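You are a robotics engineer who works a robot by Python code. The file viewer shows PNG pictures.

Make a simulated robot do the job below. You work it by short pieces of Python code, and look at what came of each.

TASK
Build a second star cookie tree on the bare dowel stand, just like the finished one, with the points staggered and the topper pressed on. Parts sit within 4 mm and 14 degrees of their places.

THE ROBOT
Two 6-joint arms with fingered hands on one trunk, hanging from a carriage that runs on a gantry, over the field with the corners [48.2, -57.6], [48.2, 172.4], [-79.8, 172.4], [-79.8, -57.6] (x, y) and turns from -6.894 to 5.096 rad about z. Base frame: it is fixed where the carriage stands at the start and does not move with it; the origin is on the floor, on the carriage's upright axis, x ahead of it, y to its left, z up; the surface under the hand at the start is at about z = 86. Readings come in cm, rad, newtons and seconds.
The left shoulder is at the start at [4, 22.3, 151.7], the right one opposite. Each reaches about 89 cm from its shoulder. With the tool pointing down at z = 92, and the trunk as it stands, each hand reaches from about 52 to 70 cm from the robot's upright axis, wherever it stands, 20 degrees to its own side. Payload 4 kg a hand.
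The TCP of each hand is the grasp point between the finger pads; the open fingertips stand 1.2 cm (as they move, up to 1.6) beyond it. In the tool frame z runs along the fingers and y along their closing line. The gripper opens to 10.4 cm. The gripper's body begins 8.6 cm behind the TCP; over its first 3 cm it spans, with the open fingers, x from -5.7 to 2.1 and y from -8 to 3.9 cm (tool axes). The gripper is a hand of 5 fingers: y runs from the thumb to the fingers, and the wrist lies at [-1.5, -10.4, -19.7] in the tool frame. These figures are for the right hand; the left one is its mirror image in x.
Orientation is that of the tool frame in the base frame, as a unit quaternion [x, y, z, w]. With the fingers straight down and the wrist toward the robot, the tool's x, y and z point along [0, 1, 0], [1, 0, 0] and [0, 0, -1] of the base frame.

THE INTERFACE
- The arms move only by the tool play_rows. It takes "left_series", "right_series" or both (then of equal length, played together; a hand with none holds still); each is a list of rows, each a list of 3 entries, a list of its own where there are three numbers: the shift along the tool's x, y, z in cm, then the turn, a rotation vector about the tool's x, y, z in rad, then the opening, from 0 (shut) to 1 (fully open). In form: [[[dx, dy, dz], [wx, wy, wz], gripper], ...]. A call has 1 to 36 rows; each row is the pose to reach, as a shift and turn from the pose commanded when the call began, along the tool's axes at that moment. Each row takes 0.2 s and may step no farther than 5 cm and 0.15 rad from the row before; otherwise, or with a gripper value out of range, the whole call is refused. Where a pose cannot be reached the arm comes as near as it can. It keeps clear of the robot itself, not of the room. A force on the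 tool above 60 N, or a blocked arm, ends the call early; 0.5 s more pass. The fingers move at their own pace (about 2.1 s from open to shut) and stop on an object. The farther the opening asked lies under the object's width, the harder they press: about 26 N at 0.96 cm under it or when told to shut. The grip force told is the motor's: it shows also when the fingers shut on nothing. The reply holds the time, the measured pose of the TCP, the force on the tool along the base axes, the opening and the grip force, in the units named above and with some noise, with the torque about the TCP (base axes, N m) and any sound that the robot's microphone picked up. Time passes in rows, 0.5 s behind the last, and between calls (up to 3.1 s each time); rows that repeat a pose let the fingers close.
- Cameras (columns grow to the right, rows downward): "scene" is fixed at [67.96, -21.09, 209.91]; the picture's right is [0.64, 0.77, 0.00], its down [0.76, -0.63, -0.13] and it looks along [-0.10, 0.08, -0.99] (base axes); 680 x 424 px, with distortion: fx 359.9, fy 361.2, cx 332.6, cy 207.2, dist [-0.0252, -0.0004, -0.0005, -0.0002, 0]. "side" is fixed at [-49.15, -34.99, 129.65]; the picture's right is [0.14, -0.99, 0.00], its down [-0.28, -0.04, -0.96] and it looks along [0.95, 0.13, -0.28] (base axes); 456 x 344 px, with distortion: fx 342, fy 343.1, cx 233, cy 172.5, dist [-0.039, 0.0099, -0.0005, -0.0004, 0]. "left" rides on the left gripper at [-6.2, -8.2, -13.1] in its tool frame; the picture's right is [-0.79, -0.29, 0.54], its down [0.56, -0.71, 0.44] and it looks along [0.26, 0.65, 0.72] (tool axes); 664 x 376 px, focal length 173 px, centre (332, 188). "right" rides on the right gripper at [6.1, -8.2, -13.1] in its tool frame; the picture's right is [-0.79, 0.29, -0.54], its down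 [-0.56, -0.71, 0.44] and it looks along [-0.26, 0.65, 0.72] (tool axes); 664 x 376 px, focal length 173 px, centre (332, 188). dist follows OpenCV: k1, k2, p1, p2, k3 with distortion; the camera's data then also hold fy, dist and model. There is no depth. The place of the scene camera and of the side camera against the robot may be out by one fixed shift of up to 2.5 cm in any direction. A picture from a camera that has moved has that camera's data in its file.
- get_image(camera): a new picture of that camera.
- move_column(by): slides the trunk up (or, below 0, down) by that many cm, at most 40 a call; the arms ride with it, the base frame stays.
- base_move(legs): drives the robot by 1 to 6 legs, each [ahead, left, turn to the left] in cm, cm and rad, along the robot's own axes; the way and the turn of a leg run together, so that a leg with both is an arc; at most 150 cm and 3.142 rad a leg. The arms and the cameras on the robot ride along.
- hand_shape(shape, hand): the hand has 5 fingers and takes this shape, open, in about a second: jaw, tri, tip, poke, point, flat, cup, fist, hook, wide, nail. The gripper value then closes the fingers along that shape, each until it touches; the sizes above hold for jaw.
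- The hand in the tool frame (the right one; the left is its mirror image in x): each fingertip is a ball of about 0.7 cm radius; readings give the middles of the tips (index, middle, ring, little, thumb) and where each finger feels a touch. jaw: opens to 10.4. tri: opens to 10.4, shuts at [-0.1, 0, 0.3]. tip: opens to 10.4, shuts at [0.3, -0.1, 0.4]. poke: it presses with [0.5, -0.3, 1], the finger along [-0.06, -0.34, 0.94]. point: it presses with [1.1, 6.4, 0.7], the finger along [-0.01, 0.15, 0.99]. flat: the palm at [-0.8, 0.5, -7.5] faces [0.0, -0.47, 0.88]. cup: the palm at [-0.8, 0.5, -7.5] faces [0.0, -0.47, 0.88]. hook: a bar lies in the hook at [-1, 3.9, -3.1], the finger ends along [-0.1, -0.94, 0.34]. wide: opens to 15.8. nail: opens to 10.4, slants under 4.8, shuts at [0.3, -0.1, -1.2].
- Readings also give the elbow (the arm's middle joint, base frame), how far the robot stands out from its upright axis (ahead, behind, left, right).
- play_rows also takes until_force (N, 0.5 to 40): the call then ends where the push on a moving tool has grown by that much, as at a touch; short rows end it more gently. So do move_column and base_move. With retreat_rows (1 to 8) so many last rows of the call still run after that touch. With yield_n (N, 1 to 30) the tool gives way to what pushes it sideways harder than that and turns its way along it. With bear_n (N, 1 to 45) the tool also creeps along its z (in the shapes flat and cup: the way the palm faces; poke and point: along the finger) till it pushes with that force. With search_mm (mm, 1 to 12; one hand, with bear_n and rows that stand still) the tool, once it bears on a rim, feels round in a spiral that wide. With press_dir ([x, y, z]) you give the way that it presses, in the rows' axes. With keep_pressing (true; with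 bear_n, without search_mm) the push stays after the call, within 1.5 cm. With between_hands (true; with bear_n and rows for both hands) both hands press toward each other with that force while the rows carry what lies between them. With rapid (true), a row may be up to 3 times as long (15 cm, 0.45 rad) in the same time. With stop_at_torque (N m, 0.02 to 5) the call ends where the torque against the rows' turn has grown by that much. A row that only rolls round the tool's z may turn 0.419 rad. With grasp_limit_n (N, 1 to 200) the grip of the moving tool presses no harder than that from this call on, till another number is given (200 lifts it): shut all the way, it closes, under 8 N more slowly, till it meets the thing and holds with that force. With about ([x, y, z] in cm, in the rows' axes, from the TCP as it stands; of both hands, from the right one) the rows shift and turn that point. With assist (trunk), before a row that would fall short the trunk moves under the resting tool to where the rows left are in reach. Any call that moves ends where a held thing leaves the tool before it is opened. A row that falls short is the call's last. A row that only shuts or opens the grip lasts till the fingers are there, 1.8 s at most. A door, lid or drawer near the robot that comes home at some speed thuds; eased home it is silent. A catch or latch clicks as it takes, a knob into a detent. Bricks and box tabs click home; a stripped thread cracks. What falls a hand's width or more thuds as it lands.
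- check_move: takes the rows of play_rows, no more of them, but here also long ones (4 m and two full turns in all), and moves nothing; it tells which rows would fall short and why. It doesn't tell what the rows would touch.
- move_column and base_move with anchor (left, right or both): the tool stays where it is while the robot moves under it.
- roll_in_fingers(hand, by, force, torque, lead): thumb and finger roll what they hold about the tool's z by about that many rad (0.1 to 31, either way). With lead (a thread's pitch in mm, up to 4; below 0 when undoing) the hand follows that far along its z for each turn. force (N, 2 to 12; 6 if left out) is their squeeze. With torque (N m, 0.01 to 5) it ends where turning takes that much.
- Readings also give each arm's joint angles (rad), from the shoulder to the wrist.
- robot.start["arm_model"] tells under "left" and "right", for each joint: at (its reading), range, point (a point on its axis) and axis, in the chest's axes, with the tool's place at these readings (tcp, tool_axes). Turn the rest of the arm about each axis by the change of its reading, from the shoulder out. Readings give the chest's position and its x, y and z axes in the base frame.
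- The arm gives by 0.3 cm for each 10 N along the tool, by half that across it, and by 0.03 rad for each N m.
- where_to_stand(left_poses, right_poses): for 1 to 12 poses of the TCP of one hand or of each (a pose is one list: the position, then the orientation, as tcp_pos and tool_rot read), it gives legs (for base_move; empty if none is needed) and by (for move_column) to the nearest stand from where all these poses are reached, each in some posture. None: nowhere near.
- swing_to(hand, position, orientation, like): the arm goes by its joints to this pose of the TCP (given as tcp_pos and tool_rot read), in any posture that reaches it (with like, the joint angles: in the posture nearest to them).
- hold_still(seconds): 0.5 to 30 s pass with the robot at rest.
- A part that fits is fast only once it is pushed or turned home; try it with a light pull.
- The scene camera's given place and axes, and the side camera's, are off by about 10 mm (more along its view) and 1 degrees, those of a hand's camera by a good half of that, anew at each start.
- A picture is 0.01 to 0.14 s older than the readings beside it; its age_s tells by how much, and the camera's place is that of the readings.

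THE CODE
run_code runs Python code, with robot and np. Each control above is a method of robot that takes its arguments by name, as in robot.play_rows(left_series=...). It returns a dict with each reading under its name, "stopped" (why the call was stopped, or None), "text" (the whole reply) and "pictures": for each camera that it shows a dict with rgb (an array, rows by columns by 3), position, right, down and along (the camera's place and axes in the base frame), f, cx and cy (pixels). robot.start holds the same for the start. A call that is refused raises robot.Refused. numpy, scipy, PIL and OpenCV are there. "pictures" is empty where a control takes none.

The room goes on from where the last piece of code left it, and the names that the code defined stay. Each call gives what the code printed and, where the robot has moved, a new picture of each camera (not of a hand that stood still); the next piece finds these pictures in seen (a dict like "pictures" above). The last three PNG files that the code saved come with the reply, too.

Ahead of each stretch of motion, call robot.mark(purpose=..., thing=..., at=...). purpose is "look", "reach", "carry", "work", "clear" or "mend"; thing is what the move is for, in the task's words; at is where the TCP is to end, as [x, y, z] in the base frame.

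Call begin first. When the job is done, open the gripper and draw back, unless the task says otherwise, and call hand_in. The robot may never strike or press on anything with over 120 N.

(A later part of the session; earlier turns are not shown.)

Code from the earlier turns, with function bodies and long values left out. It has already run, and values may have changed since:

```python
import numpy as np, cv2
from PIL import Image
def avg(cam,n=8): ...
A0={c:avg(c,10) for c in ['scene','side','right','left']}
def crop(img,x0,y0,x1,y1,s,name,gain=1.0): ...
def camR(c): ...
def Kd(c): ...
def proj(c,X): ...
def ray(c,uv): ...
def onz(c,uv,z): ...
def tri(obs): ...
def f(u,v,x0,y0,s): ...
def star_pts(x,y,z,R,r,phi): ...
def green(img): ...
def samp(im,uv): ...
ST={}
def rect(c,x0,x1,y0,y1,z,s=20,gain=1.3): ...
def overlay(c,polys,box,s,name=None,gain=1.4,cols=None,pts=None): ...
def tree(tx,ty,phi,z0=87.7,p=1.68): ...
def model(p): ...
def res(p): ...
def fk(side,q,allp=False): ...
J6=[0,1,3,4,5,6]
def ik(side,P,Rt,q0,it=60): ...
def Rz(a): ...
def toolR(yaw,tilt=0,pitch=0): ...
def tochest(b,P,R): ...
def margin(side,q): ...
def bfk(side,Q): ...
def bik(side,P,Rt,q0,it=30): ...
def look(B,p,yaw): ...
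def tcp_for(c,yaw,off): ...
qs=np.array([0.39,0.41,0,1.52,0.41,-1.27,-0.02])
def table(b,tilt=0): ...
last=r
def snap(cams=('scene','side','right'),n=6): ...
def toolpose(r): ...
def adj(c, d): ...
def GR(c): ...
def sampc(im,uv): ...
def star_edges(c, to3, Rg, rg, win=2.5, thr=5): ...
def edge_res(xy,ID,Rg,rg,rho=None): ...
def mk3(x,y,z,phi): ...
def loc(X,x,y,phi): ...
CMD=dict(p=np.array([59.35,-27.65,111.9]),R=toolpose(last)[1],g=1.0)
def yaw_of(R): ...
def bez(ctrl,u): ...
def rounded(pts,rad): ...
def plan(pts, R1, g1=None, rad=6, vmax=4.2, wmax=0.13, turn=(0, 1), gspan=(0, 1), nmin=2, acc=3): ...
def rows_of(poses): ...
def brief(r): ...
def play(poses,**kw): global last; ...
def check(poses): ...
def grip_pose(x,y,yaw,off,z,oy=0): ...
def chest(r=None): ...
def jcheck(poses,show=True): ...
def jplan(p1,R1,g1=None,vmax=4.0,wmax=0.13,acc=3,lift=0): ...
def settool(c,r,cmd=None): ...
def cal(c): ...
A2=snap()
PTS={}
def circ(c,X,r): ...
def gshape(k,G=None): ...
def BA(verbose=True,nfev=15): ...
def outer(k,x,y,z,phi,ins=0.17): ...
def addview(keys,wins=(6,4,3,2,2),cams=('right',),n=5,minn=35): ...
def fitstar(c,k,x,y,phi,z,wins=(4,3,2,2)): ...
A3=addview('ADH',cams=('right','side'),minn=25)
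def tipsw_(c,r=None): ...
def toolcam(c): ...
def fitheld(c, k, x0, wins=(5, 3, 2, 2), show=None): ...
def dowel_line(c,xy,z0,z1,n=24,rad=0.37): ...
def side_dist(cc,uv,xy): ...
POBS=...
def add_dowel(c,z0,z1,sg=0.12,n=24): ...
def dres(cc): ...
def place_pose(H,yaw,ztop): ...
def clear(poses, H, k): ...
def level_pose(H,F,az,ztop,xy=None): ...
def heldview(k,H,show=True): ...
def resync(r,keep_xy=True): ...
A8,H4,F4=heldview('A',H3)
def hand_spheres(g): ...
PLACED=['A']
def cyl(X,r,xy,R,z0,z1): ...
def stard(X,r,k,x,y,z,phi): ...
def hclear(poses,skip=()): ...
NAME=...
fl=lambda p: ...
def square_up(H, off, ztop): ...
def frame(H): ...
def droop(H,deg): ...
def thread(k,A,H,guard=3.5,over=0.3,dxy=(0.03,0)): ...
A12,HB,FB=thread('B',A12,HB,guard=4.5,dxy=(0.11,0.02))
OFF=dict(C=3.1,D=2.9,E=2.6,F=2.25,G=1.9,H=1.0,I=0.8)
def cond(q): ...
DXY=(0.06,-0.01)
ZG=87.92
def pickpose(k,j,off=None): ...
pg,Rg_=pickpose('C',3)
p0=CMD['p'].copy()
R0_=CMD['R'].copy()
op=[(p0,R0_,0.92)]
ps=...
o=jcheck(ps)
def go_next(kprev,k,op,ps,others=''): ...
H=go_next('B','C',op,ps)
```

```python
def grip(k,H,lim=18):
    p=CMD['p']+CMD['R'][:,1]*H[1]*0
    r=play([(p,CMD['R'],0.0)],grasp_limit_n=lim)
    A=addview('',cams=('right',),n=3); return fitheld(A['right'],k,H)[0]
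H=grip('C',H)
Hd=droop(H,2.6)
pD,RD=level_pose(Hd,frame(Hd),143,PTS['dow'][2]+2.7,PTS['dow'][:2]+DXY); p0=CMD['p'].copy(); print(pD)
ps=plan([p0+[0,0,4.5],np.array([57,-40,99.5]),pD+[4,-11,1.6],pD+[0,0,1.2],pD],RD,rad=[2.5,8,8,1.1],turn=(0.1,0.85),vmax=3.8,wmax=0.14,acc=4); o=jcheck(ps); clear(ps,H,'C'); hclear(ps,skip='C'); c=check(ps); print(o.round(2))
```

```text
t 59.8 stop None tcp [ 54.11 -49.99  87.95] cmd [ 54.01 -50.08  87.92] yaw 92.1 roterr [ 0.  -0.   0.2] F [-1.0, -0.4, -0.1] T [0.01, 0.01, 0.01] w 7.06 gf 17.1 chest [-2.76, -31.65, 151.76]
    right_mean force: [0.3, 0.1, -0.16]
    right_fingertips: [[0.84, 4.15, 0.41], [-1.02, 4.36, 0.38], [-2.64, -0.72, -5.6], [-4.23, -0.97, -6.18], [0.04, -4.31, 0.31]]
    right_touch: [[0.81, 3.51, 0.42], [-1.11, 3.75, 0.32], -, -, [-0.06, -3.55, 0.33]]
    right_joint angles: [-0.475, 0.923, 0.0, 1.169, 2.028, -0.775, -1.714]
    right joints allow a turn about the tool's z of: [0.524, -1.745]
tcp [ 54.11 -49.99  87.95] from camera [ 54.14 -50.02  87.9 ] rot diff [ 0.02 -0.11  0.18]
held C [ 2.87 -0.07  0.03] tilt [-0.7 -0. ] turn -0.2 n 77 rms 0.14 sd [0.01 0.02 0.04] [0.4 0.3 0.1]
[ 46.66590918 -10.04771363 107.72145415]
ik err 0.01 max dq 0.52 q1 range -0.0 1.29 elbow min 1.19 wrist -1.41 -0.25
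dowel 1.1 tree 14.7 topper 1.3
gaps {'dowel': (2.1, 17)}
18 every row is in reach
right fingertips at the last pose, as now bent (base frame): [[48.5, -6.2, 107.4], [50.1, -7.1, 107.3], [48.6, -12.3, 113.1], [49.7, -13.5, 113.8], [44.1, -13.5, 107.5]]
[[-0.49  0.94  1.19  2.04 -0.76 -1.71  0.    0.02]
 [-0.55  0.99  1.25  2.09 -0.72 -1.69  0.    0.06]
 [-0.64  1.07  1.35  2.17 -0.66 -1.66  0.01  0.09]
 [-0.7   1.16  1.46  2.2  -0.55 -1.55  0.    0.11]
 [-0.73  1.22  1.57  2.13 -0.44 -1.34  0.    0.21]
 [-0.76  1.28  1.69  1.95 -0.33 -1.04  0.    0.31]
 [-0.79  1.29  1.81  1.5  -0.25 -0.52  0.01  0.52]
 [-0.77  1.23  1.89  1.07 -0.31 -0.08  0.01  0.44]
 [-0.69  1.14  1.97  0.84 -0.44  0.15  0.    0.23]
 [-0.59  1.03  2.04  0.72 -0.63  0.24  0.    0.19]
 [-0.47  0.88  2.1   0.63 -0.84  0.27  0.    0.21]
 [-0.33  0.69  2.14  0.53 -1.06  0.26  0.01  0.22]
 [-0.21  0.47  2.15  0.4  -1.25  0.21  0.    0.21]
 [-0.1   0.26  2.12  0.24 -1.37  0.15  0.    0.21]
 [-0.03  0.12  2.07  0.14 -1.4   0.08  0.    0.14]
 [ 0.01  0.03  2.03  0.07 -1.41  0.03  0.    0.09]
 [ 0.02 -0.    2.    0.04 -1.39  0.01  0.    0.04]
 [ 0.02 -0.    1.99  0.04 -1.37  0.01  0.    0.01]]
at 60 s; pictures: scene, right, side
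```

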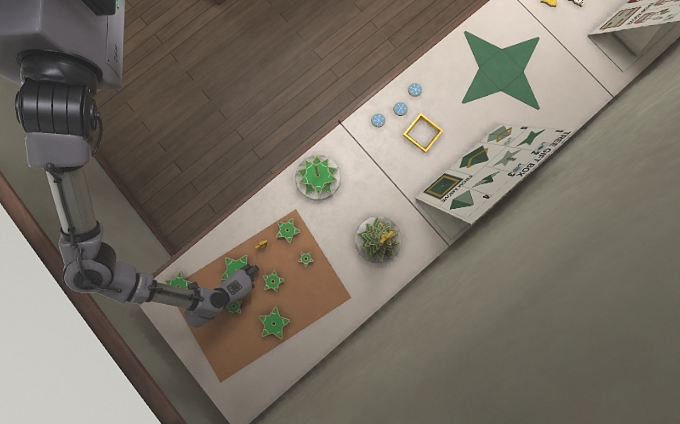

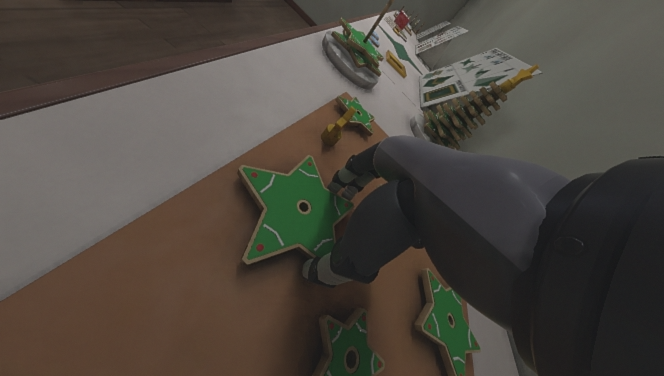

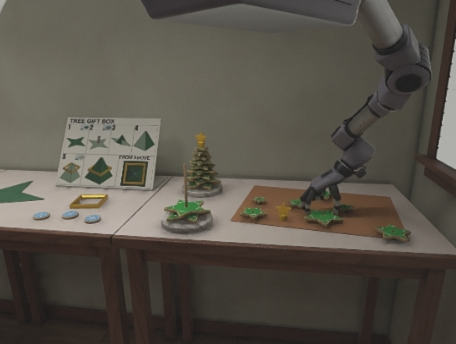

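```python
ps=plan([p0+[0.3,0,5],np.array([60,-39,99.]),pD+[5,-11,1.6],pD+[0,0,1.2],pD],RD,rad=[3,8,8,1.1],turn=(0.42,0.93),vmax=3.8,wmax=0.14,acc=4); o=jcheck(ps); clear(ps,H,'C'); hclear(ps,skip='C'); c=check(ps)
if 'fall short' not in c['text'] and o[:,7].max()<0.33:
    robot.mark(purpose='carry',thing=NAME['C'],at=fl([pD[0],pD[1],93.2]))
    r=play(ps); AV,H,F=heldview('C',Hd)
```

```text
ik err 0.01 max dq 0.35 q1 range -0.0 1.16 elbow min 1.19 wrist -1.41 -0.6
dowel 1.1 tree 14.3 topper 1.6
gaps {'dowel': (2.1, 17)}
18 every row is in reach
right fingertips at the last pose, as now bent (base frame): [[48.5, -6.2, 107.4], [50.1, -7.1, 107.3], [48.6, -12.3, 113.1], [49.7, -13.5, 113.8], [44.1, -13.5, 107.5]]
at 60 s; pictures: scene, side
```

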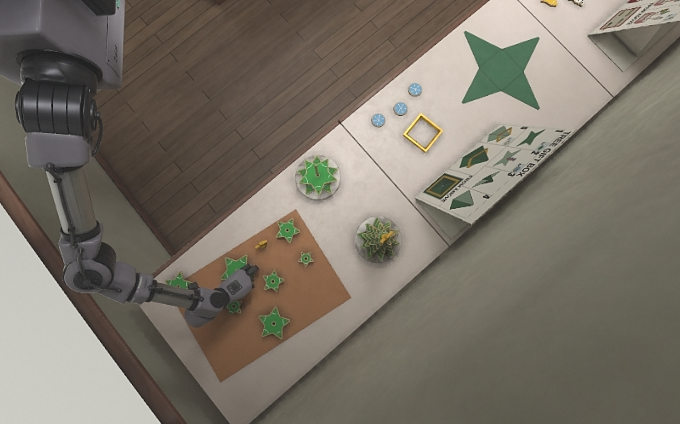

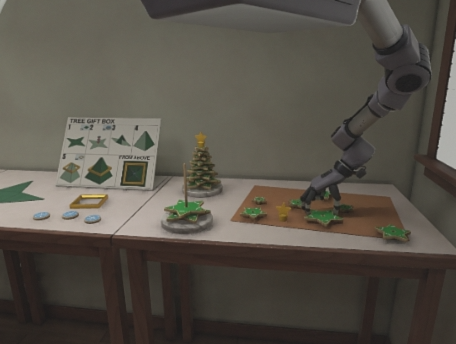

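```python
ps=plan([p0+[0.3,-0.2,5.6],np.array([60,-39,99.5]),pD+[5,-11,1.6],pD+[0,0,1.2],pD],RD,rad=[3,8,8,1.1],turn=(0.38,0.93),vmax=3.3,wmax=0.14,acc=4); o=jcheck(ps); clear(ps,H,'C'); hclear(ps,skip='C'); c=check(ps)
if 'fall short' not in c['text'] and o[:,7].max()<0.36:
    robot.mark(purpose='carry',thing=NAME['C'],at=fl([pD[0],pD[1],93.2]))
    r=play(ps); AV,H,F=heldview('C',Hd)
```

```text
ik err 0.01 max dq 0.29 q1 range -0.0 1.19 elbow min 1.18 wrist -1.41 -0.55
dowel 1.1 tree 14.3 topper 1.4
gaps {'dowel': (2.1, 20)}
21 every row is in reach
right fingertips at the last pose, as now bent (base frame): [[48.5, -6.2, 107.4], [50.1, -7.1, 107.3], [48.6, -12.3, 113.1], [49.7, -13.5, 113.8], [44.1, -13.5, 107.5]]
t 64.3 stop None tcp [ 46.84 -10.18 107.77] cmd [ 46.67 -10.05 107.72] yaw 53.0 roterr [-0.   -0.06  0.17] F [0.2, -0.5, -0.1] T [0.01, -0.04, 0.02] w 6.32 gf 18.4 chest [-2.76, -31.65, 151.76]
    right_fingertips: [[0.98, 3.85, 0.44], [-1.03, 4.26, 0.35], [-2.75, -0.55, -6.6], [-4.22, -0.67, -7.05], [-0.1, -4.0, 0.33]]
    right_touch: [[0.82, 3.52, 0.33], [-1.08, 3.75, 0.44], -, -, [-0.05, -3.63, 0.22]]
    right_joint angles: [0.021, 0.005, 0.0, 1.99, 0.047, -1.377, 0.012]
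    right joints allow a turn about the tool's z of: [0.524, -1.745]
tcp [ 46.84 -10.18 107.77] from camera [ 46.8  -10.14 107.77] rot diff [ 0.11  0.01 -0.1 ]
held C [ 2.75 -0.01  0.15] tilt [ 0.3 -2.2] turn -0.7 n 79 rms 0.14 sd [0.01 0.02 0.03] [0.4 0.3 0.1]
hole top - dowel [ 0.34 -0.16  2.75] hub bottom - dowel [ 0.31 -0.18  1.05] lean [0.9 0.6] point az 143.8
at 64 s; pictures: scene, right, side, b.png
```

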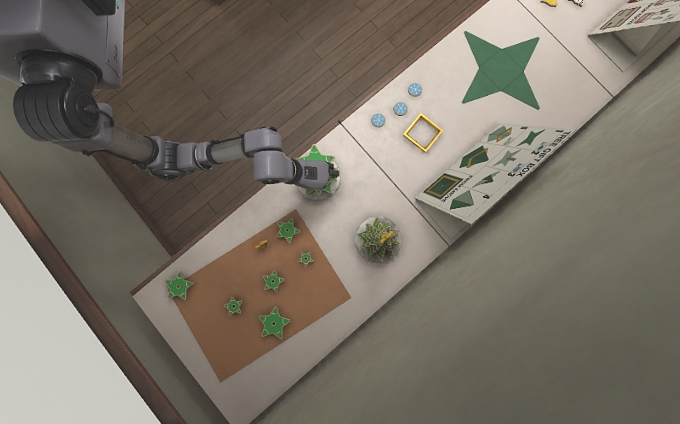

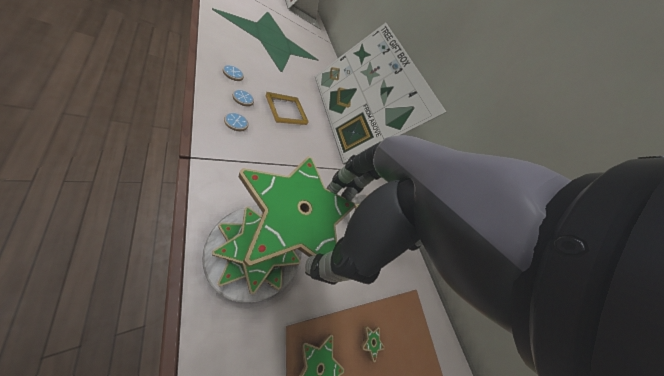

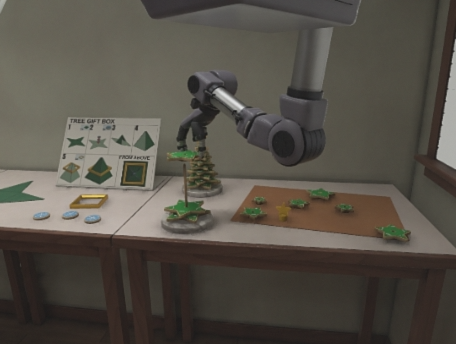

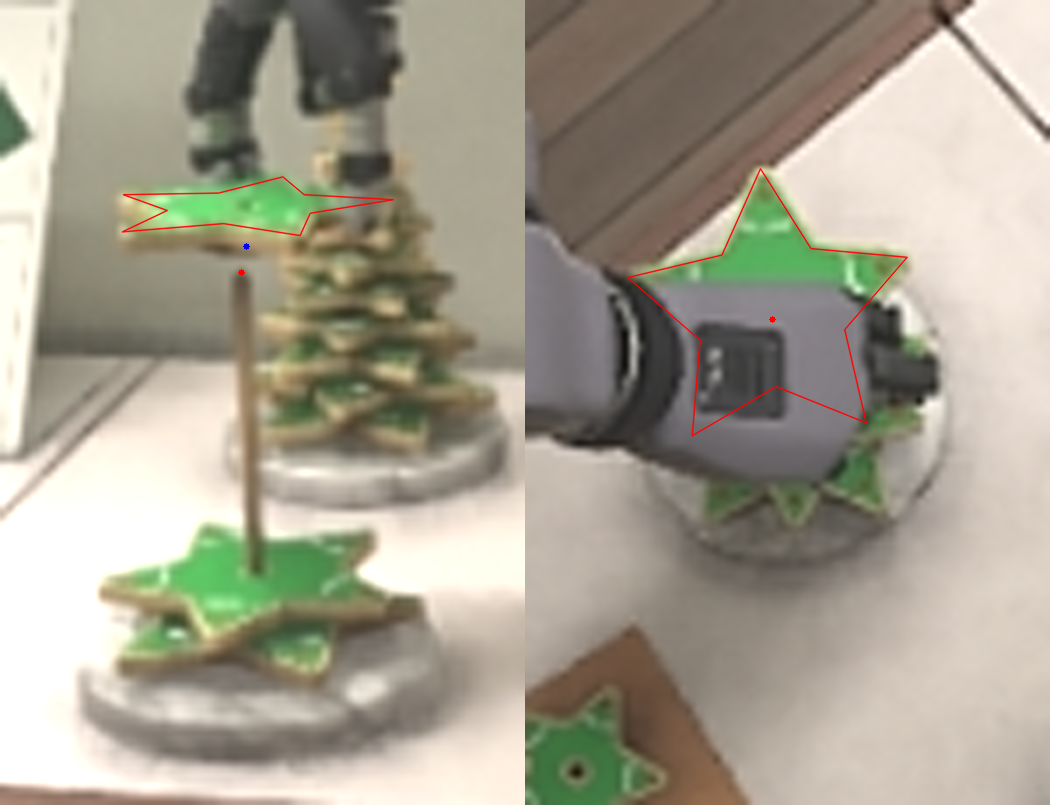

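```python
PITCH=1.66
def thread(k,A,H,guard=4.5,over=0.25,dxy=None):
    dxy=DXY if dxy is None else dxy
    i='ABCDEFGHI'.index(k); c=A['right']; hw=c['tp']+c['tR']@H[:3]; hb=hw-1.7*(c['tR']@frame(H))[:,2]
    err=(c['tp']-CMD['p'])[:2]; exp=0.35*err+0.65*np.array([0.03,-0.01])
    p=CMD['p'].copy(); p[:2]+=PTS['dow'][:2]+dxy-(hb[:2]-err+exp); D=hw[2]-(89.83+PITCH*i)+over; print('shift',(p-CMD['p']).round(2),'down',D.round(2))
    ds=[0.25,0.55,0.9,1.3]; n=max(1,int(np.ceil((D-0.8-1.3)/0.5))); n=min(n,27)
    ds+=list(np.linspace(1.3,D-0.8,n+1)[1:])+list(np.linspace(D-0.8,D,4)[1:])
    ps=[(p-[0,0,d],CMD['R'],0.0) for d in ds]; hclear(ps,skip=k)
    r=play(ps,until_force=guard)
    if r['stopped']: resync(r)
    return heldview(k,H)
AV,H,F=thread('C',AV,H)
```

```text
shift [-0.17  0.11  0.  ] down 14.84
gaps {'dowel': (0.7, 32), 'A*': (1.8, 32), 'B*': (0.1, 32)}
t 71.6 stop stopped in row 33 (right hand): the force on the tool changed by as much as was asked; the commanded pose now lies on the row's line, as far along as the tool got tcp [46.62 -9.97 93.19] cmd [46.49 -9.94 92.88] yaw 53.0 roterr [-0.   -0.06  0.17] F [-1.1, -0.9, 1.1] T [0.03, -0.01, -0.02] w 6.27 gf 18.2 chest [-2.76, -31.65, 151.76]
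    right_fingertips: [[0.98, 3.85, 0.44], [-1.03, 4.26, 0.35], [-2.75, -0.55, -6.6], [-4.22, -0.67, -7.05], [0.04, -4.1, 0.31]]
    right_touch: [[0.78, 3.45, 0.4], [-1.0, 3.67, 0.4], -, -, [-0.18, -3.58, 0.27]]
    right_joint angles: [-0.021, -0.003, 0.0, 1.564, 0.051, -0.908, -0.016]
    right joints allow a turn about the tool's z of: [1.047, -2.443]
    stopped in row 33 (right hand): the force on the tool changed by as much as was asked; the commanded pose now lies on the row's line, as far along as the tool got
tcp [46.62 -9.97 93.19] from camera [46.71 -9.99 93.21] rot diff [ 0.06  0.02 -0.09]
held C [ 2.75 -0.03  0.1 ] tilt [-0.  -1.1] turn -0.3 n 72 rms 0.14 sd [0.01 0.02 0.03] [0.4 0.3 0.1]
hole top - dowel [  0.17   0.   -11.78] hub bottom - dowel [  0.13   0.02 -13.47] lean [ 1.5 -0.4] point az 143.4
at 72 s; pictures: scene, right, side, b.png
```

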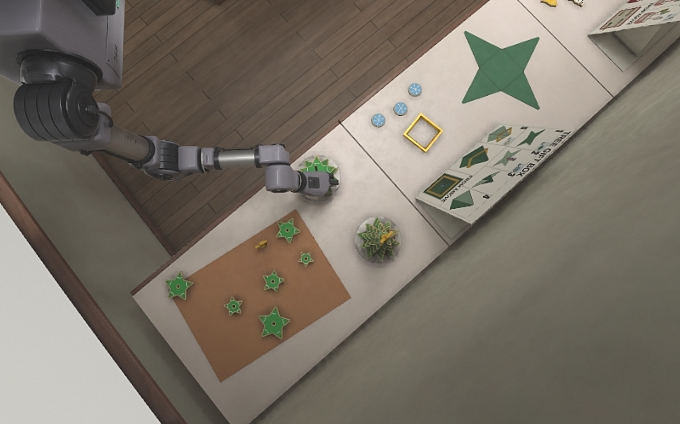

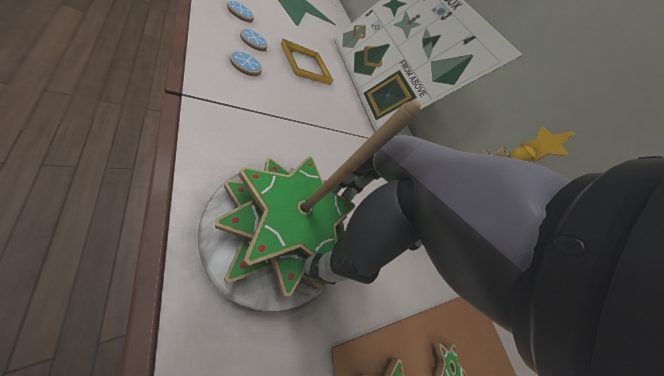

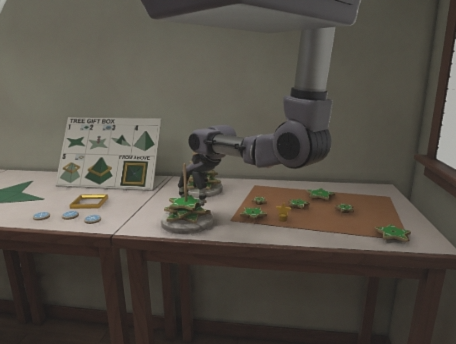

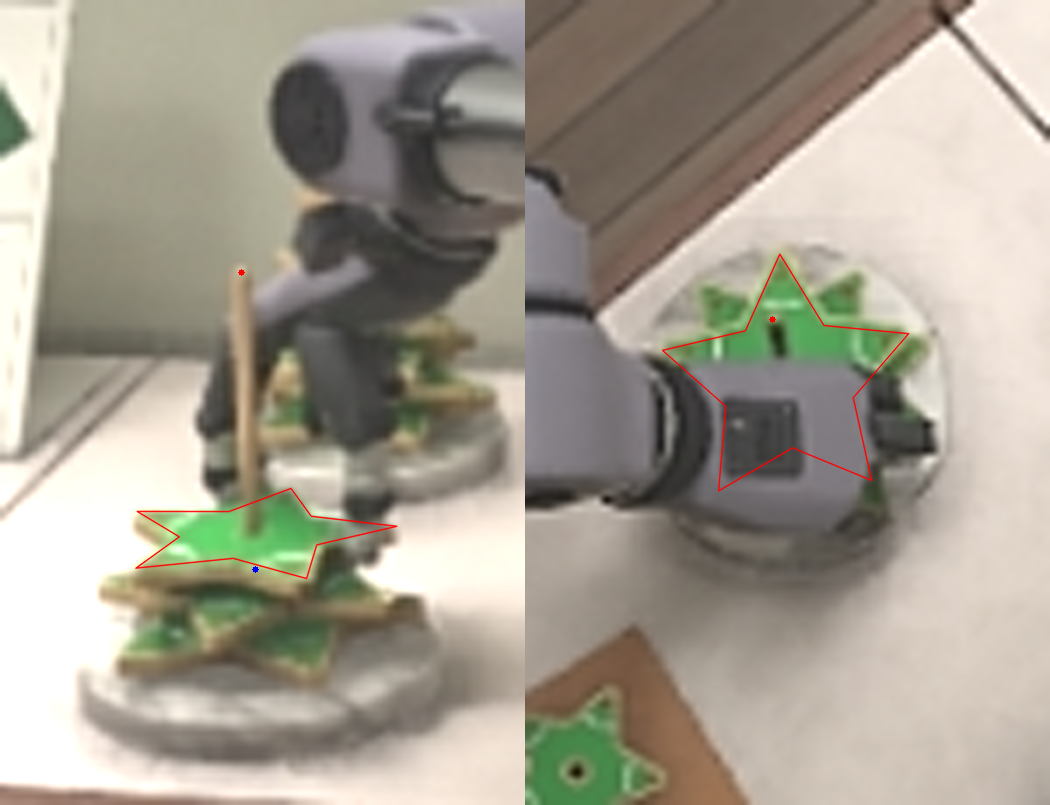

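```python
PITCH=1.69; PLACED.append('C'); OFF['D']=2.95
pg,Rg_=pickpose('D',1); p0=CMD['p'].copy(); R0_=CMD['R'].copy(); print(pg,yaw_of(Rg_))
op=[(p0+[0,0,0.05],R0_,0.85)]; CMD['g']=0.85; pk=CMD['p']; CMD['p']=op[0][0]
ps=plan([p0+[0.3,-0.2,3.8],p0+[10,-11,4.5],pg+[0,0,6.5],pg],Rg_,g1=0.84,rad=[2.2,8,4],turn=(0.17,0.82),vmax=3.8,acc=4); CMD['p']=pk
o=jcheck(ps); hclear(op+ps); c=check(op+ps)
if 'fall short' not in c['text'] and o[:,7].max()<0.36: H=go_next('C','D',op,ps)
```

```text
[ 71.01845754 -54.3332095   87.92      ] -29.20572582407235
ik err 0.0 max dq 0.17 q1 range -0.01 0.77 elbow min 0.81 wrist -1.02 -0.66
gaps {'dowel': (0.7, 0), 'A*': (2.2, 0), 'B*': (0.4, 0), 'C*': (0.7, 0), 'D': (0.9, 21)}
22 every row is in reach
right fingertips at the last pose, as now bent (base frame): [[75.0, -55.4, 87.6], [74.3, -57.2, 87.6], [69.4, -56.4, 94.6], [68.4, -57.7, 95.0], [67.5, -52.3, 87.7]]
t 73.2 stop None tcp [46.6  -9.94 93.2 ] cmd [46.49 -9.94 93.24] yaw 53.0 roterr [-0.   -0.06  0.17] F [-0.5, -0.5, 0.0] T [0.0, 0.0, 0.0] w 8.72 gf 0.0 chest [-2.76, -31.65, 151.76]
    right_fingertips: [[0.98, 5.14, 0.29], [-1.06, 5.04, 0.37], [-2.59, -0.61, -5.66], [-4.16, -0.99, -6.26], [-0.02, -5.15, 0.3]]
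    right_joint angles: [-0.021, -0.005, 0.0, 1.564, 0.047, -0.909, -0.014]
    right joints allow a turn about the tool's z of: [1.047, -2.443]
t 77.9 stop None tcp [ 71.01 -54.32  87.98] cmd [ 71.02 -54.33  87.92] yaw -29.3 roterr [ 0.1   0.06 -0.12] F [-0.8, 0.3, -0.2] T [0.0, -0.01, 0.02] w 8.73 gf 0.1 chest [-2.76, -31.65, 151.76]
    right_fingertips: [[0.98, 5.14, 0.29], [-1.06, 5.04, 0.37], [-2.59, -0.61, -5.66], [-4.16, -0.99, -6.26], [-0.02, -5.15, 0.3]]
    right_joint angles: [-0.079, 0.648, 0.0, 0.81, 0.003, -0.661, 1.501]
    right joints allow a turn about the tool's z of: [0.698, -0.524]
tcp [ 71.01 -54.32  87.98] from camera [ 71.08 -54.28  87.9 ] rot diff [-0.08  0.1  -0.05]
D [ 72.48 -51.72] -11.2 -0.0 87 0.17
held D [ 2.95  0.01 -0.02] tilt [-0.3  0.2] turn -0.2 n 86 rms 0.17 sd [0.01 0.02 0.04] [0.4 0.3 0.1]
at 78 s; pictures: scene, right, side
```

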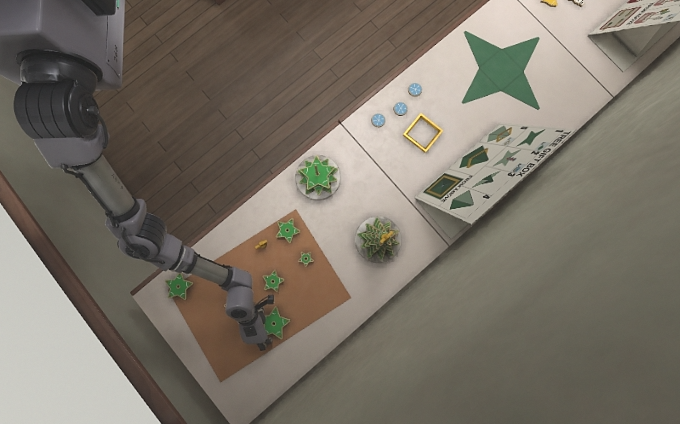

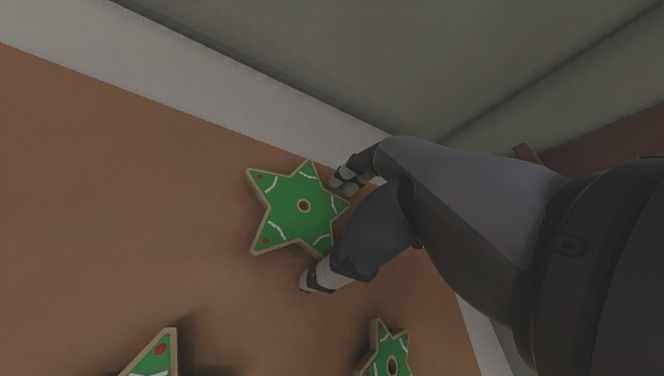

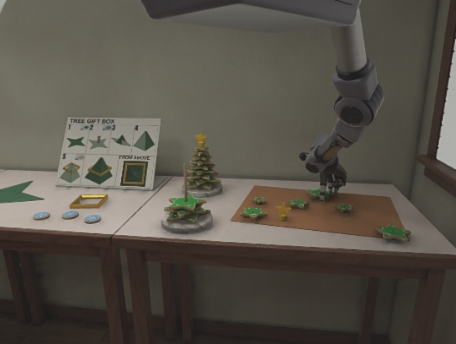

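```python
def ntouch():
    l=[x for x in last['text'].split('\n') if x.startswith('right_touch')]
    return l[0].count('[')-1 if l else 0
def carry(k,H,az,vias,rad,turn,dr=1.8,slip=0.1,vmax=3.8,force=False):
    Hd=droop(H,dr); Hd[0]-=slip
    pD,RD=level_pose(Hd,frame(Hd),az,PTS['dow'][2]+2.7,PTS['dow'][:2]+DXY); p0=CMD['p'].copy()
    pts=[v(p0,pD) for v in vias]+[pD+[0,0,1.2],pD]
    ps=plan(pts,RD,rad=list(rad)+[1.1],turn=turn,vmax=vmax,wmax=0.14,acc=4); o=jcheck(ps); clear(ps,H,k); hclear(ps,skip=k); c=check(ps)
    if 'fall short' not in c['text'] and (o[:,7].max()<0.36 or force):
        robot.mark(purpose='carry',thing=NAME[k],at=fl([pD[0],pD[1],89.8+PITCH*'ABCDEFGHI'.index(k)]))
        play(ps); return heldview(k,Hd)
    print(o.round(2)); return None,H,None
H=grip('D',H,16)
if ntouch()>=3:
    AV,H,F=carry('D',H,179,[lambda a,b:a+[0,0,6],lambda a,b:b+[7,-12,1.6]],[4,12],(0.07,0.92))
```

```text
t 79.4 stop None tcp [ 71.03 -54.29  88.  ] cmd [ 71.02 -54.33  87.92] yaw -29.3 roterr [ 0.1   0.06 -0.12] F [-0.4, 0.1, 0.5] T [-0.02, 0.02, -0.01] w 6.19 gf 16.4 chest [-2.76, -31.64, 151.76]
    right_mean force: [-0.02, 0.2, 0.02]
    right_fingertips: [[0.85, 3.83, 0.39], [-0.97, 4.02, 0.37], [-2.57, -0.74, -5.8], [-4.23, -1.07, -6.33], [0.04, -3.7, 0.35]]
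    right_touch: [[0.75, 3.35, 0.42], [-1.09, 3.6, 0.4], -, -, [-0.03, -3.22, 0.31]]
    right_joint angles: [-0.079, 0.649, 0.0, 0.812, 0.003, -0.661, 1.501]
    right joints allow a turn about the tool's z of: [0.698, -0.524]
tcp [ 71.03 -54.29  88.  ] from camera [ 71.09 -54.26  87.93] rot diff [-0.08  0.13 -0.04]
held D [ 2.89  0.03 -0.05] tilt [-0.1  0.1] turn -0.1 n 80 rms 0.15 sd [0.01 0.02 0.04] [0.4 0.3 0.1]
ik err 0.01 max dq 0.19 q1 range 0.19 0.9 elbow min 0.84 wrist -1.49 -0.68
dowel 1.1 tree 12.6 topper 6.0
gaps {'dowel': (2.0, 21)}
22 every row is in reach
right fingertips at the last pose, as now bent (base frame): [[46.3, -4.6, 107.3], [48.2, -4.5, 107.2], [49.9, -9.2, 113.4], [51.5, -9.5, 114.0], [47.1, -12.1, 107.4]]
t 84.2 stop None tcp [ 47.35  -8.49 107.78] cmd [ 47.12  -8.45 107.66] yaw 88.9 roterr [ 0.16 -0.07 -0.04] F [0.1, 0.0, -1.0] T [0.01, -0.02, -0.01] w 6.05 gf 15.5 chest [-2.76, -31.65, 151.77]
    right_fingertips: [[0.9, 3.74, 0.4], [-0.94, 3.87, 0.32], [-2.68, -0.54, -6.48], [-4.32, -0.69, -7.04], [0.04, -3.83, 0.38]]
    right_touch: [[0.8, 3.18, 0.41], [-1.12, 3.51, 0.5], -, -, [0.01, -3.36, 0.33]]
    right_joint angles: [0.126, 0.197, 0.0, 1.901, 0.569, -1.47, -0.494]
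    right joints allow a turn about the tool's z of: [1.047, -1.047]
tcp [ 47.35  -8.49 107.78] from camera [ 47.26  -8.52 107.61] rot diff [ 0.04 -0.05  0.04]
held D [2.88 0.08 0.09] tilt [ 0.  -1.2] turn 0.7 n 77 rms 0.14 sd [0.01 0.02 0.04] [0.5 0.3 0.1]
hole top - dowel [ 0.16 -0.01  2.7 ] hub bottom - dowel [ 0.14 -0.01  1.  ] lean [ 0.4 -0.1] point az 178.1
at 84 s; pictures: scene, right, side, b.png
```

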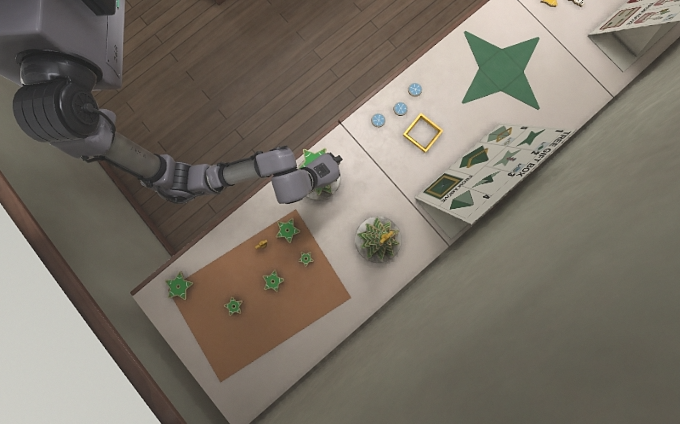

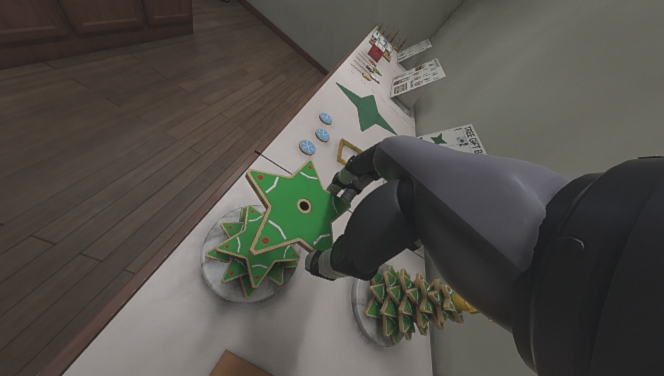

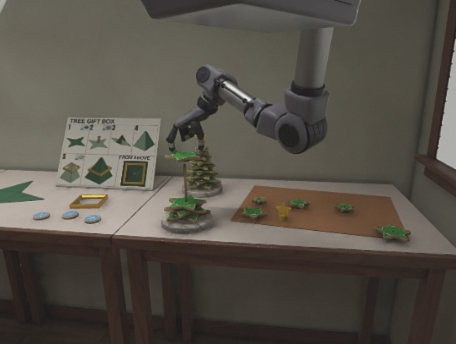

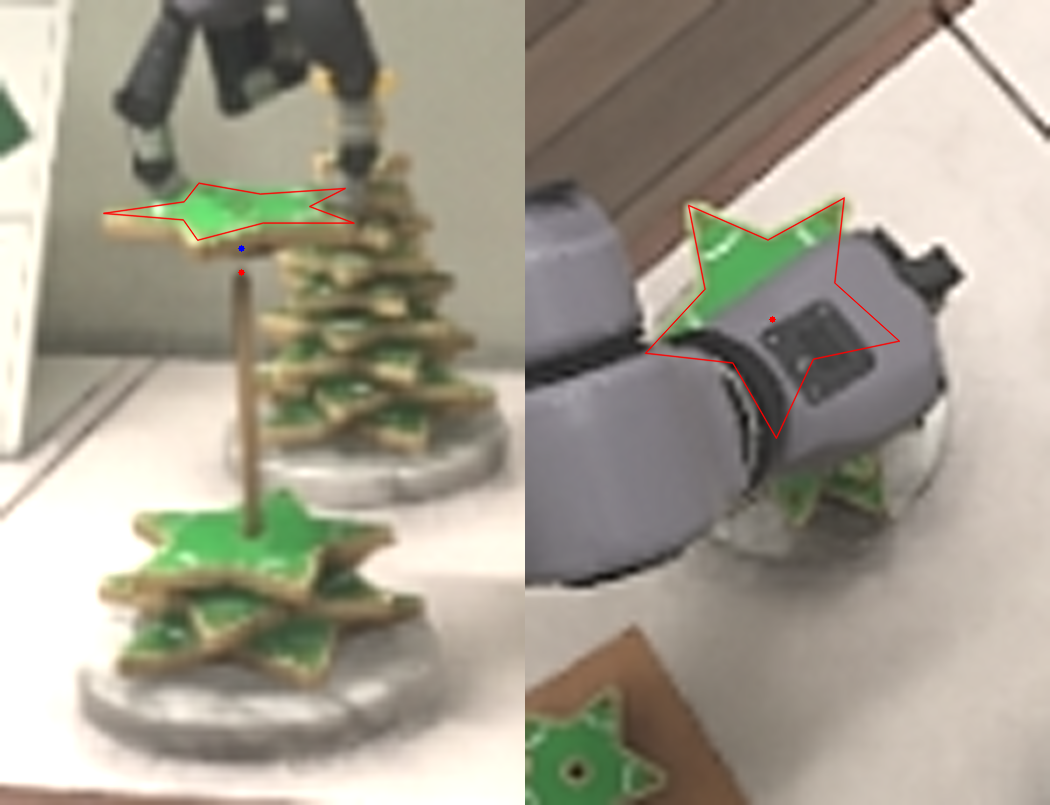

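```python
AV,H,F=thread('D',AV,H,over=0.2)
```

```text
shift [ 0.01 -0.03  0.  ] down 12.99
gaps {'dowel': (0.7, 9), 'A*': (3.6, 28), 'B*': (1.9, 28), 'C*': (0.2, 28)}
t 90.8 stop stopped in row 29 (right hand): the force on the tool changed by as much as was asked; the commanded pose now lies on the row's line, as far along as the tool got tcp [47.3  -8.43 94.88] cmd [47.14 -8.48 94.66] yaw 88.9 roterr [ 0.16 -0.07 -0.04] F [0.1, -0.2, 2.3] T [0.01, 0.0, 0.03] w 5.82 gf 16.3 chest [-2.76, -31.65, 151.76]
    right_fingertips: [[0.9, 3.64, 0.38], [-0.94, 3.87, 0.32], [-2.68, -0.54, -6.48], [-4.32, -0.69, -7.04], [-0.02, -3.83, 0.28]]
    right_touch: [[0.85, 3.18, 0.35], [-1.09, 3.46, 0.43], -, -, [-0.13, -3.32, 0.26]]
    right_joint angles: [0.103, 0.14, 0.0, 1.532, 0.569, -1.141, -0.714]
    right joints allow a turn about the tool's z of: [1.396, -1.745]
    stopped in row 29 (right hand): the force on the tool changed by as much as was asked; the commanded pose now lies on the row's line, as far along as the tool got
tcp [47.3  -8.43 94.88] from camera [47.3  -8.54 94.8 ] rot diff [ 0.06 -0.01  0.  ]
held D [ 2.83  0.03 -0.  ] tilt [ 0.3 -0.1] turn 0.3 n 78 rms 0.18 sd [0.01 0.02 0.03] [0.4 0.3 0.1]
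hole top - dowel [  0.2   -0.04 -10.07] hub bottom - dowel [  0.16  -0.05 -11.77] lean [1.5 0.2] point az 178.6
at 91 s; pictures: scene, right, side, b.png
```

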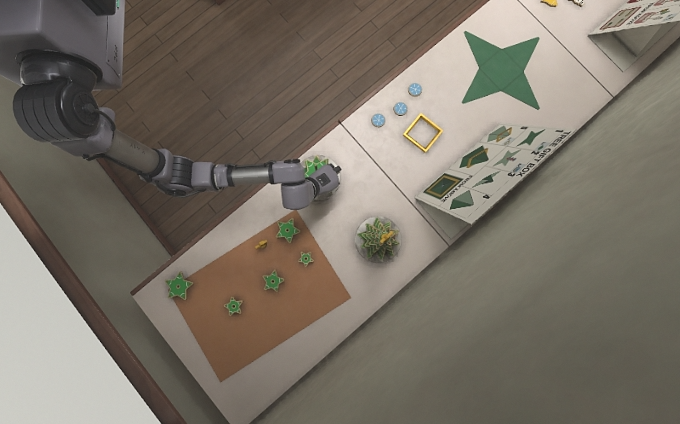

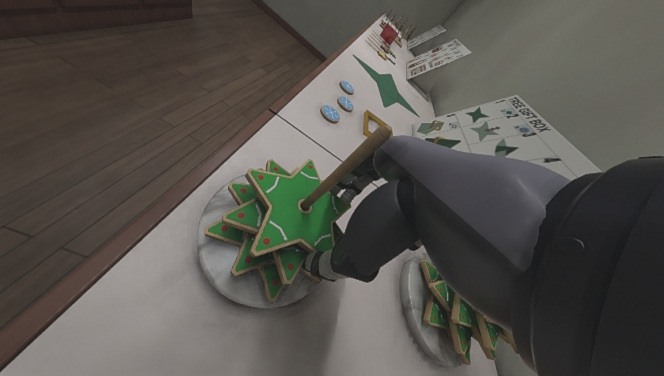

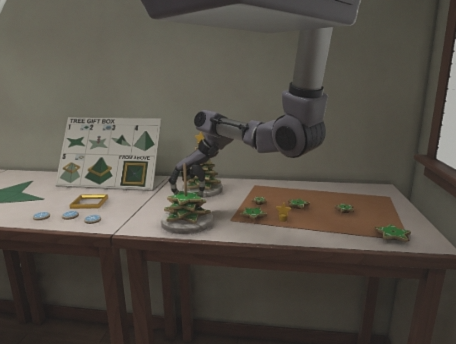

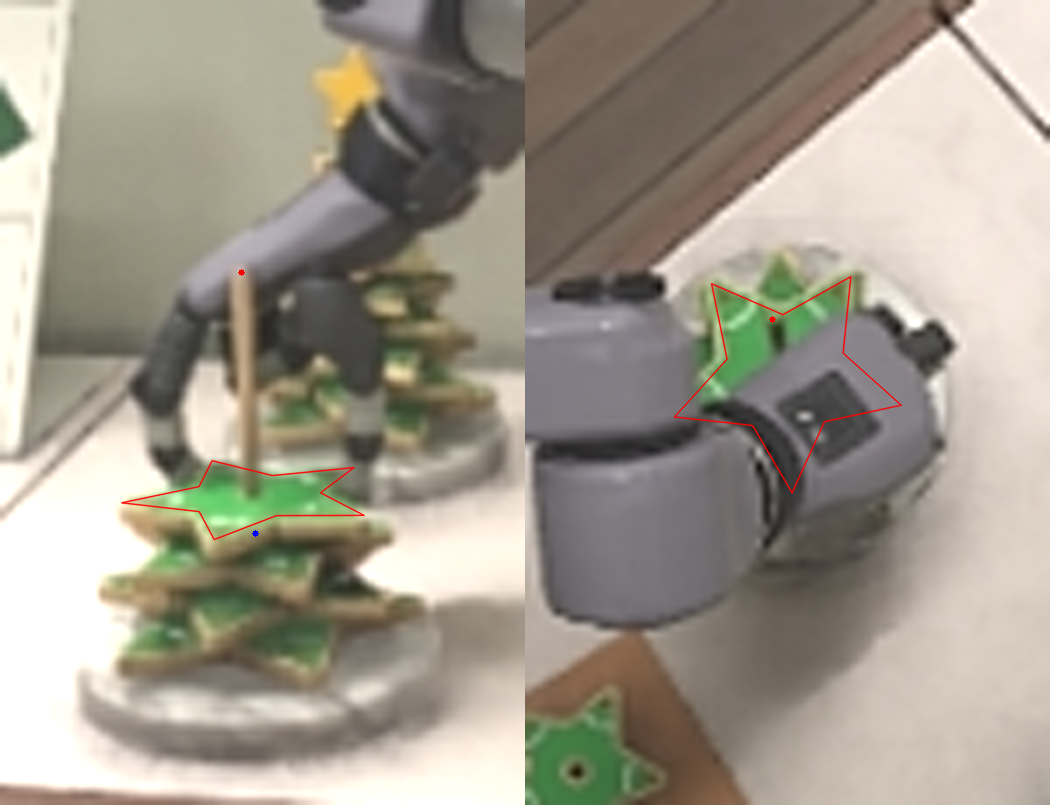

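```python
a=crop(A2['right']['f32'],420,90,540,190,5,'x.png',2.2); b=crop(A3['right']['f32'],450,60,570,160,5,'x.png',2.2); c_=crop(A0['side']['f32'],376,110,456,210,5,'x.png',2)
Image.fromarray(np.hstack([a,b,c_])).save('a.png')
crop(A0['scene']['f32'],0,150,260,424,3,'b.png',1.5)
```

```text
at 91 s; pictures: x.png, a.png, b.png
```

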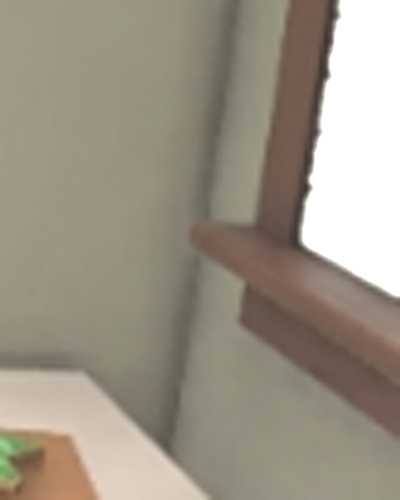

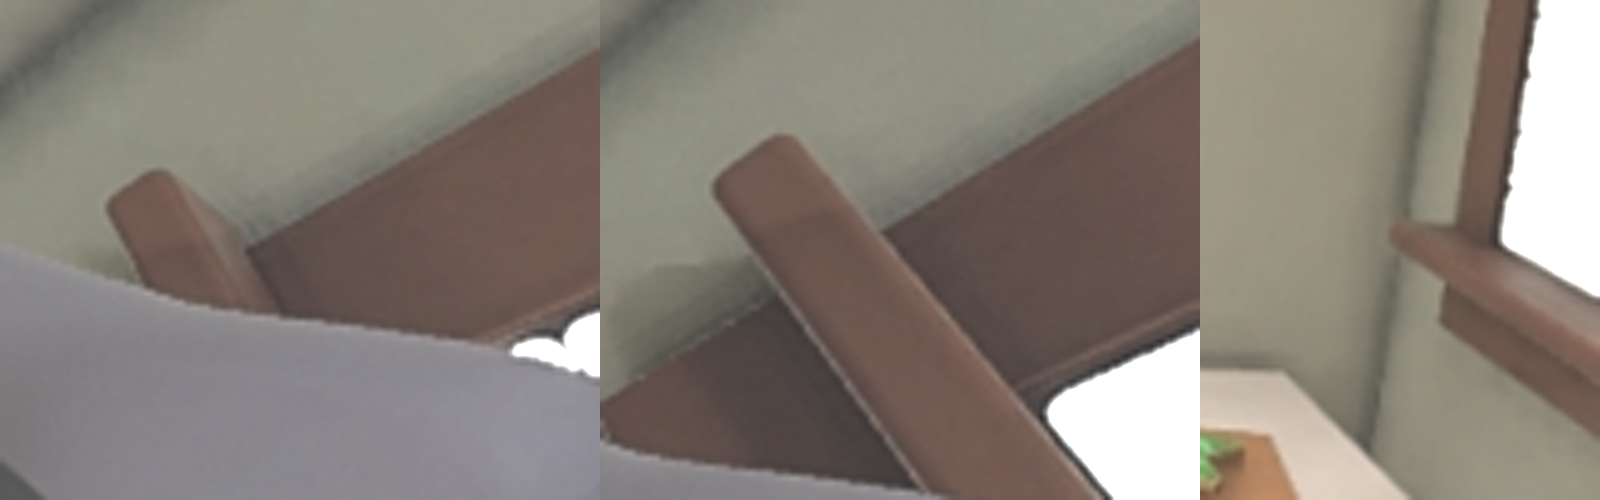

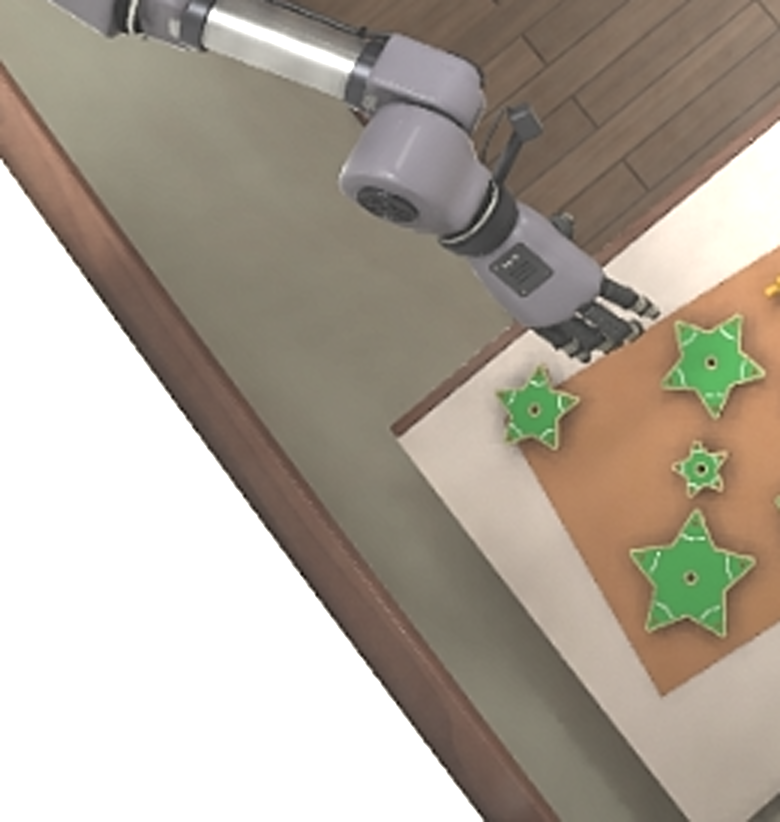

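```python
print('sill corner',tri([(cal(A2['right']),f(160,168,420,90,5)),(cal(A3['right']),f(187,132,450,60,5)),(cal(A0['side']),f(192,224,376,110,5))]))
print('frame foot',tri([(cal(A2['right']),f(252,248,420,90,5)),(cal(A0['side']),f(258,228,376,110,5))]))
s=ST['E']; b=chest()
for y in [np.degrees(s['phi'])-90+72*j for j in range(0,4)]:
    for z in (87.9,90,92,94):
        p,R=grip_pose(s['x'],s['y'],y,2.6,z); q,e=ik('right',*tochest(b,p,R),qs); pts=fk('right',q,True)[2]@Rz(b[2]).T+[b[0],b[1],b[3]]
        print(round(y),z,q[J6].round(2),round(e,1),round(cond(q),1),'elbow',pts[3].round(0),'wrist',pts[5].round(0))
```

```text
sill corner (array([ 81.67602617, -86.7960877 , 101.42101735]), [array([-0. ,  0.2]), array([-0.5,  0.3]), array([-0. , -0.2])])
frame foot (array([ 80.0686842 , -90.93472507, 101.63481957]), [array([-0.6,  0.5]), array([ 0. , -0.3])])
-99 87.9 [-0.86  0.62  1.59  0.32 -1.33  2.82] 0.0 11.5 elbow [ 21. -69. 131.] wrist [ 40. -58. 108.]
-99 90 [-0.93  0.68  1.69  0.36 -1.35  2.88] 0.0 10.4 elbow [ 23. -71. 133.] wrist [ 40. -58. 110.]
-99 92 [-1.01  0.76  1.77  0.41 -1.35  2.95] 0.0 9.1 elbow [ 24. -72. 136.] wrist [ 40. -58. 112.]
-99 94 [-1.1   0.85  1.86  0.47 -1.33  3.  ] 1.1 7.5 elbow [ 26. -73. 139.] wrist [ 40. -58. 114.]
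-27 87.9 [-1.08  0.59  1.32 -0.76 -0.52  2.62] 0.0 5.5 elbow [ 18. -73. 136.] wrist [ 31. -68. 108.]
-27 90 [-1.15  0.63  1.42 -0.71 -0.56  2.63] 0.6 6.1 elbow [ 19. -74. 138.] wrist [ 31. -67. 110.]
-27 92 [-1.15  0.69  1.51 -0.68 -0.61  2.67] 6.6 6.7 elbow [ 21. -74. 138.] wrist [ 33. -65. 111.]
-27 94 [-1.15  1.33  2.   -0.64 -1.23  3.  ] 41.5 0.1 elbow [ 40. -67. 146.] wrist [ 42. -45. 124.]
45 87.9 [-0.98  0.67  1.01  0.17  0.56  0.63] 0.0 4.5 elbow [ 22. -71. 134.] wrist [ 37. -79. 108.]
45 90 [-1.09  0.72  1.16  0.35  0.5   0.52] 0.0 3.8 elbow [ 22. -73. 137.] wrist [ 37. -79. 110.]
45 92 [-1.15  0.8   1.31  0.59  0.47  0.36] 3.5 3.0 elbow [ 24. -74. 139.] wrist [ 39. -77. 111.]
45 94 [-1.15  1.74  2.1   1.67  1.84 -0.4 ] 71.7 1.5 elbow [ 48. -58. 151.] wrist [ 49. -44. 122.]
117 87.9 [-0.61  0.92  0.79  2.23 -1.17 -2.5 ] 0.0 4.3 elbow [ 33. -66. 133.] wrist [ 50. -76. 108.]
117 90 [-0.67  0.83  0.55 -0.83  1.27  0.34] 0.0 4.3 elbow [ 30. -67. 132.] wrist [ 50. -76. 110.]
117 92 [-0.87  1.07  1.03  2.47 -1.05 -2.49] 0.0 5.8 elbow [ 35. -69. 139.] wrist [ 50. -76. 112.]
117 94 [-0.98  1.15  1.1   2.61 -1.   -2.53] 0.0 5.8 elbow [ 36. -69. 141.] wrist [ 50. -76. 114.]
at 91 s; pictures: none, as the robot has not moved
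```

```python
PLACED.append('D'); OFF['E']=2.65
def plan_next(k,j,g0,g1,vias,rad,turn,vmax=3.8,show=False,off=None):
    pg,Rg_=pickpose(k,j,off); p0=CMD['p'].copy(); print(pg.round(2),round(yaw_of(Rg_),1))
    op=[(p0+[0,0,0.05],CMD['R'].copy(),g0)]; keep=dict(CMD); CMD['g']=g0; CMD['p']=op[0][0]
    ps=plan([v(p0,pg) for v in vias]+[pg],Rg_,g1=g1,rad=rad,turn=turn,vmax=vmax,acc=4); CMD.update(keep)
    o=jcheck(ps); hclear(op+ps); c=check(op+ps)
    if show: print(o.round(2))
    return op,ps,('fall short' not in c['text'] and o[:,7].max()<0.36)
op,ps,ok=plan_next('E',3,0.8,0.78,[lambda a,b:a+[0.2,0,3.4],lambda a,b:np.array([57,-24,98.]),lambda a,b:np.array([57,-48,95.]),lambda a,b:b+[0,0,4.6]],[2,8,10,2.8],(0.15,0.75),show=True)
```

```text
[ 44.3  -67.65  87.92] 116.8
ik err 0.01 max dq 0.16 q1 range 0.14 1.16 elbow min 0.8 wrist -1.22 -0.92
gaps {'dowel': (0.8, 1), 'topper': (2.5, 13), 'A*': (3.9, 0), 'B*': (2.2, 0), 'C*': (0.5, 0), 'D*': (0.6, 0), 'E': (1.0, 23)}
24 every row is in reach
right fingertips at the last pose, as now bent (base frame): [[42.0, -64.8, 87.6], [43.6, -63.7, 87.6], [47.1, -66.9, 94.5], [48.6, -66.3, 95.0], [46.1, -71.0, 87.7]]
[[ 0.1   0.14  1.55  0.56 -1.16 -0.7   0.    0.02]
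 [ 0.1   0.15  1.6   0.56 -1.19 -0.68  0.    0.05]
 [ 0.08  0.2   1.65  0.6  -1.22 -0.65  0.    0.05]
 [ 0.05  0.29  1.66  0.7  -1.19 -0.65  0.    0.09]
 [ 0.01  0.4   1.67  0.81 -1.16 -0.66  0.    0.11]
 [-0.02  0.52  1.64  0.95 -1.12 -0.73  0.    0.14]
 [-0.06  0.62  1.62  1.1  -1.08 -0.82  0.    0.14]
 [-0.12  0.72  1.59  1.24 -1.04 -0.92  0.    0.14]
 [-0.18  0.82  1.56  1.38 -1.   -1.03  0.    0.14]
 [-0.25  0.9   1.53  1.53 -0.96 -1.16  0.    0.15]
 [-0.32  0.97  1.49  1.68 -0.93 -1.31  0.01  0.15]
 [-0.39  1.03  1.43  1.82 -0.92 -1.47  0.01  0.16]
 [-0.45  1.07  1.37  1.95 -0.93 -1.63  0.01  0.16]
 [-0.52  1.11  1.32  2.06 -0.94 -1.78  0.    0.16]
 [-0.59  1.13  1.28  2.16 -0.95 -1.93  0.    0.15]
 [-0.67  1.15  1.24  2.25 -0.97 -2.07  0.    0.14]
 [-0.76  1.16  1.21  2.34 -0.96 -2.19  0.    0.12]
 [-0.82  1.15  1.17  2.42 -0.97 -2.3   0.    0.11]
 [-0.87  1.13  1.12  2.48 -0.99 -2.4   0.    0.1 ]
 [-0.86  1.07  1.04  2.46 -1.04 -2.47  0.    0.08]
 [-0.73  0.99  0.92  2.33 -1.11 -2.48  0.01  0.12]
 [-0.64  0.94  0.83  2.25 -1.15 -2.49  0.    0.09]
 [-0.61  0.93  0.8   2.23 -1.17 -2.5   0.    0.04]]
at 91 s; pictures: scene, side
```

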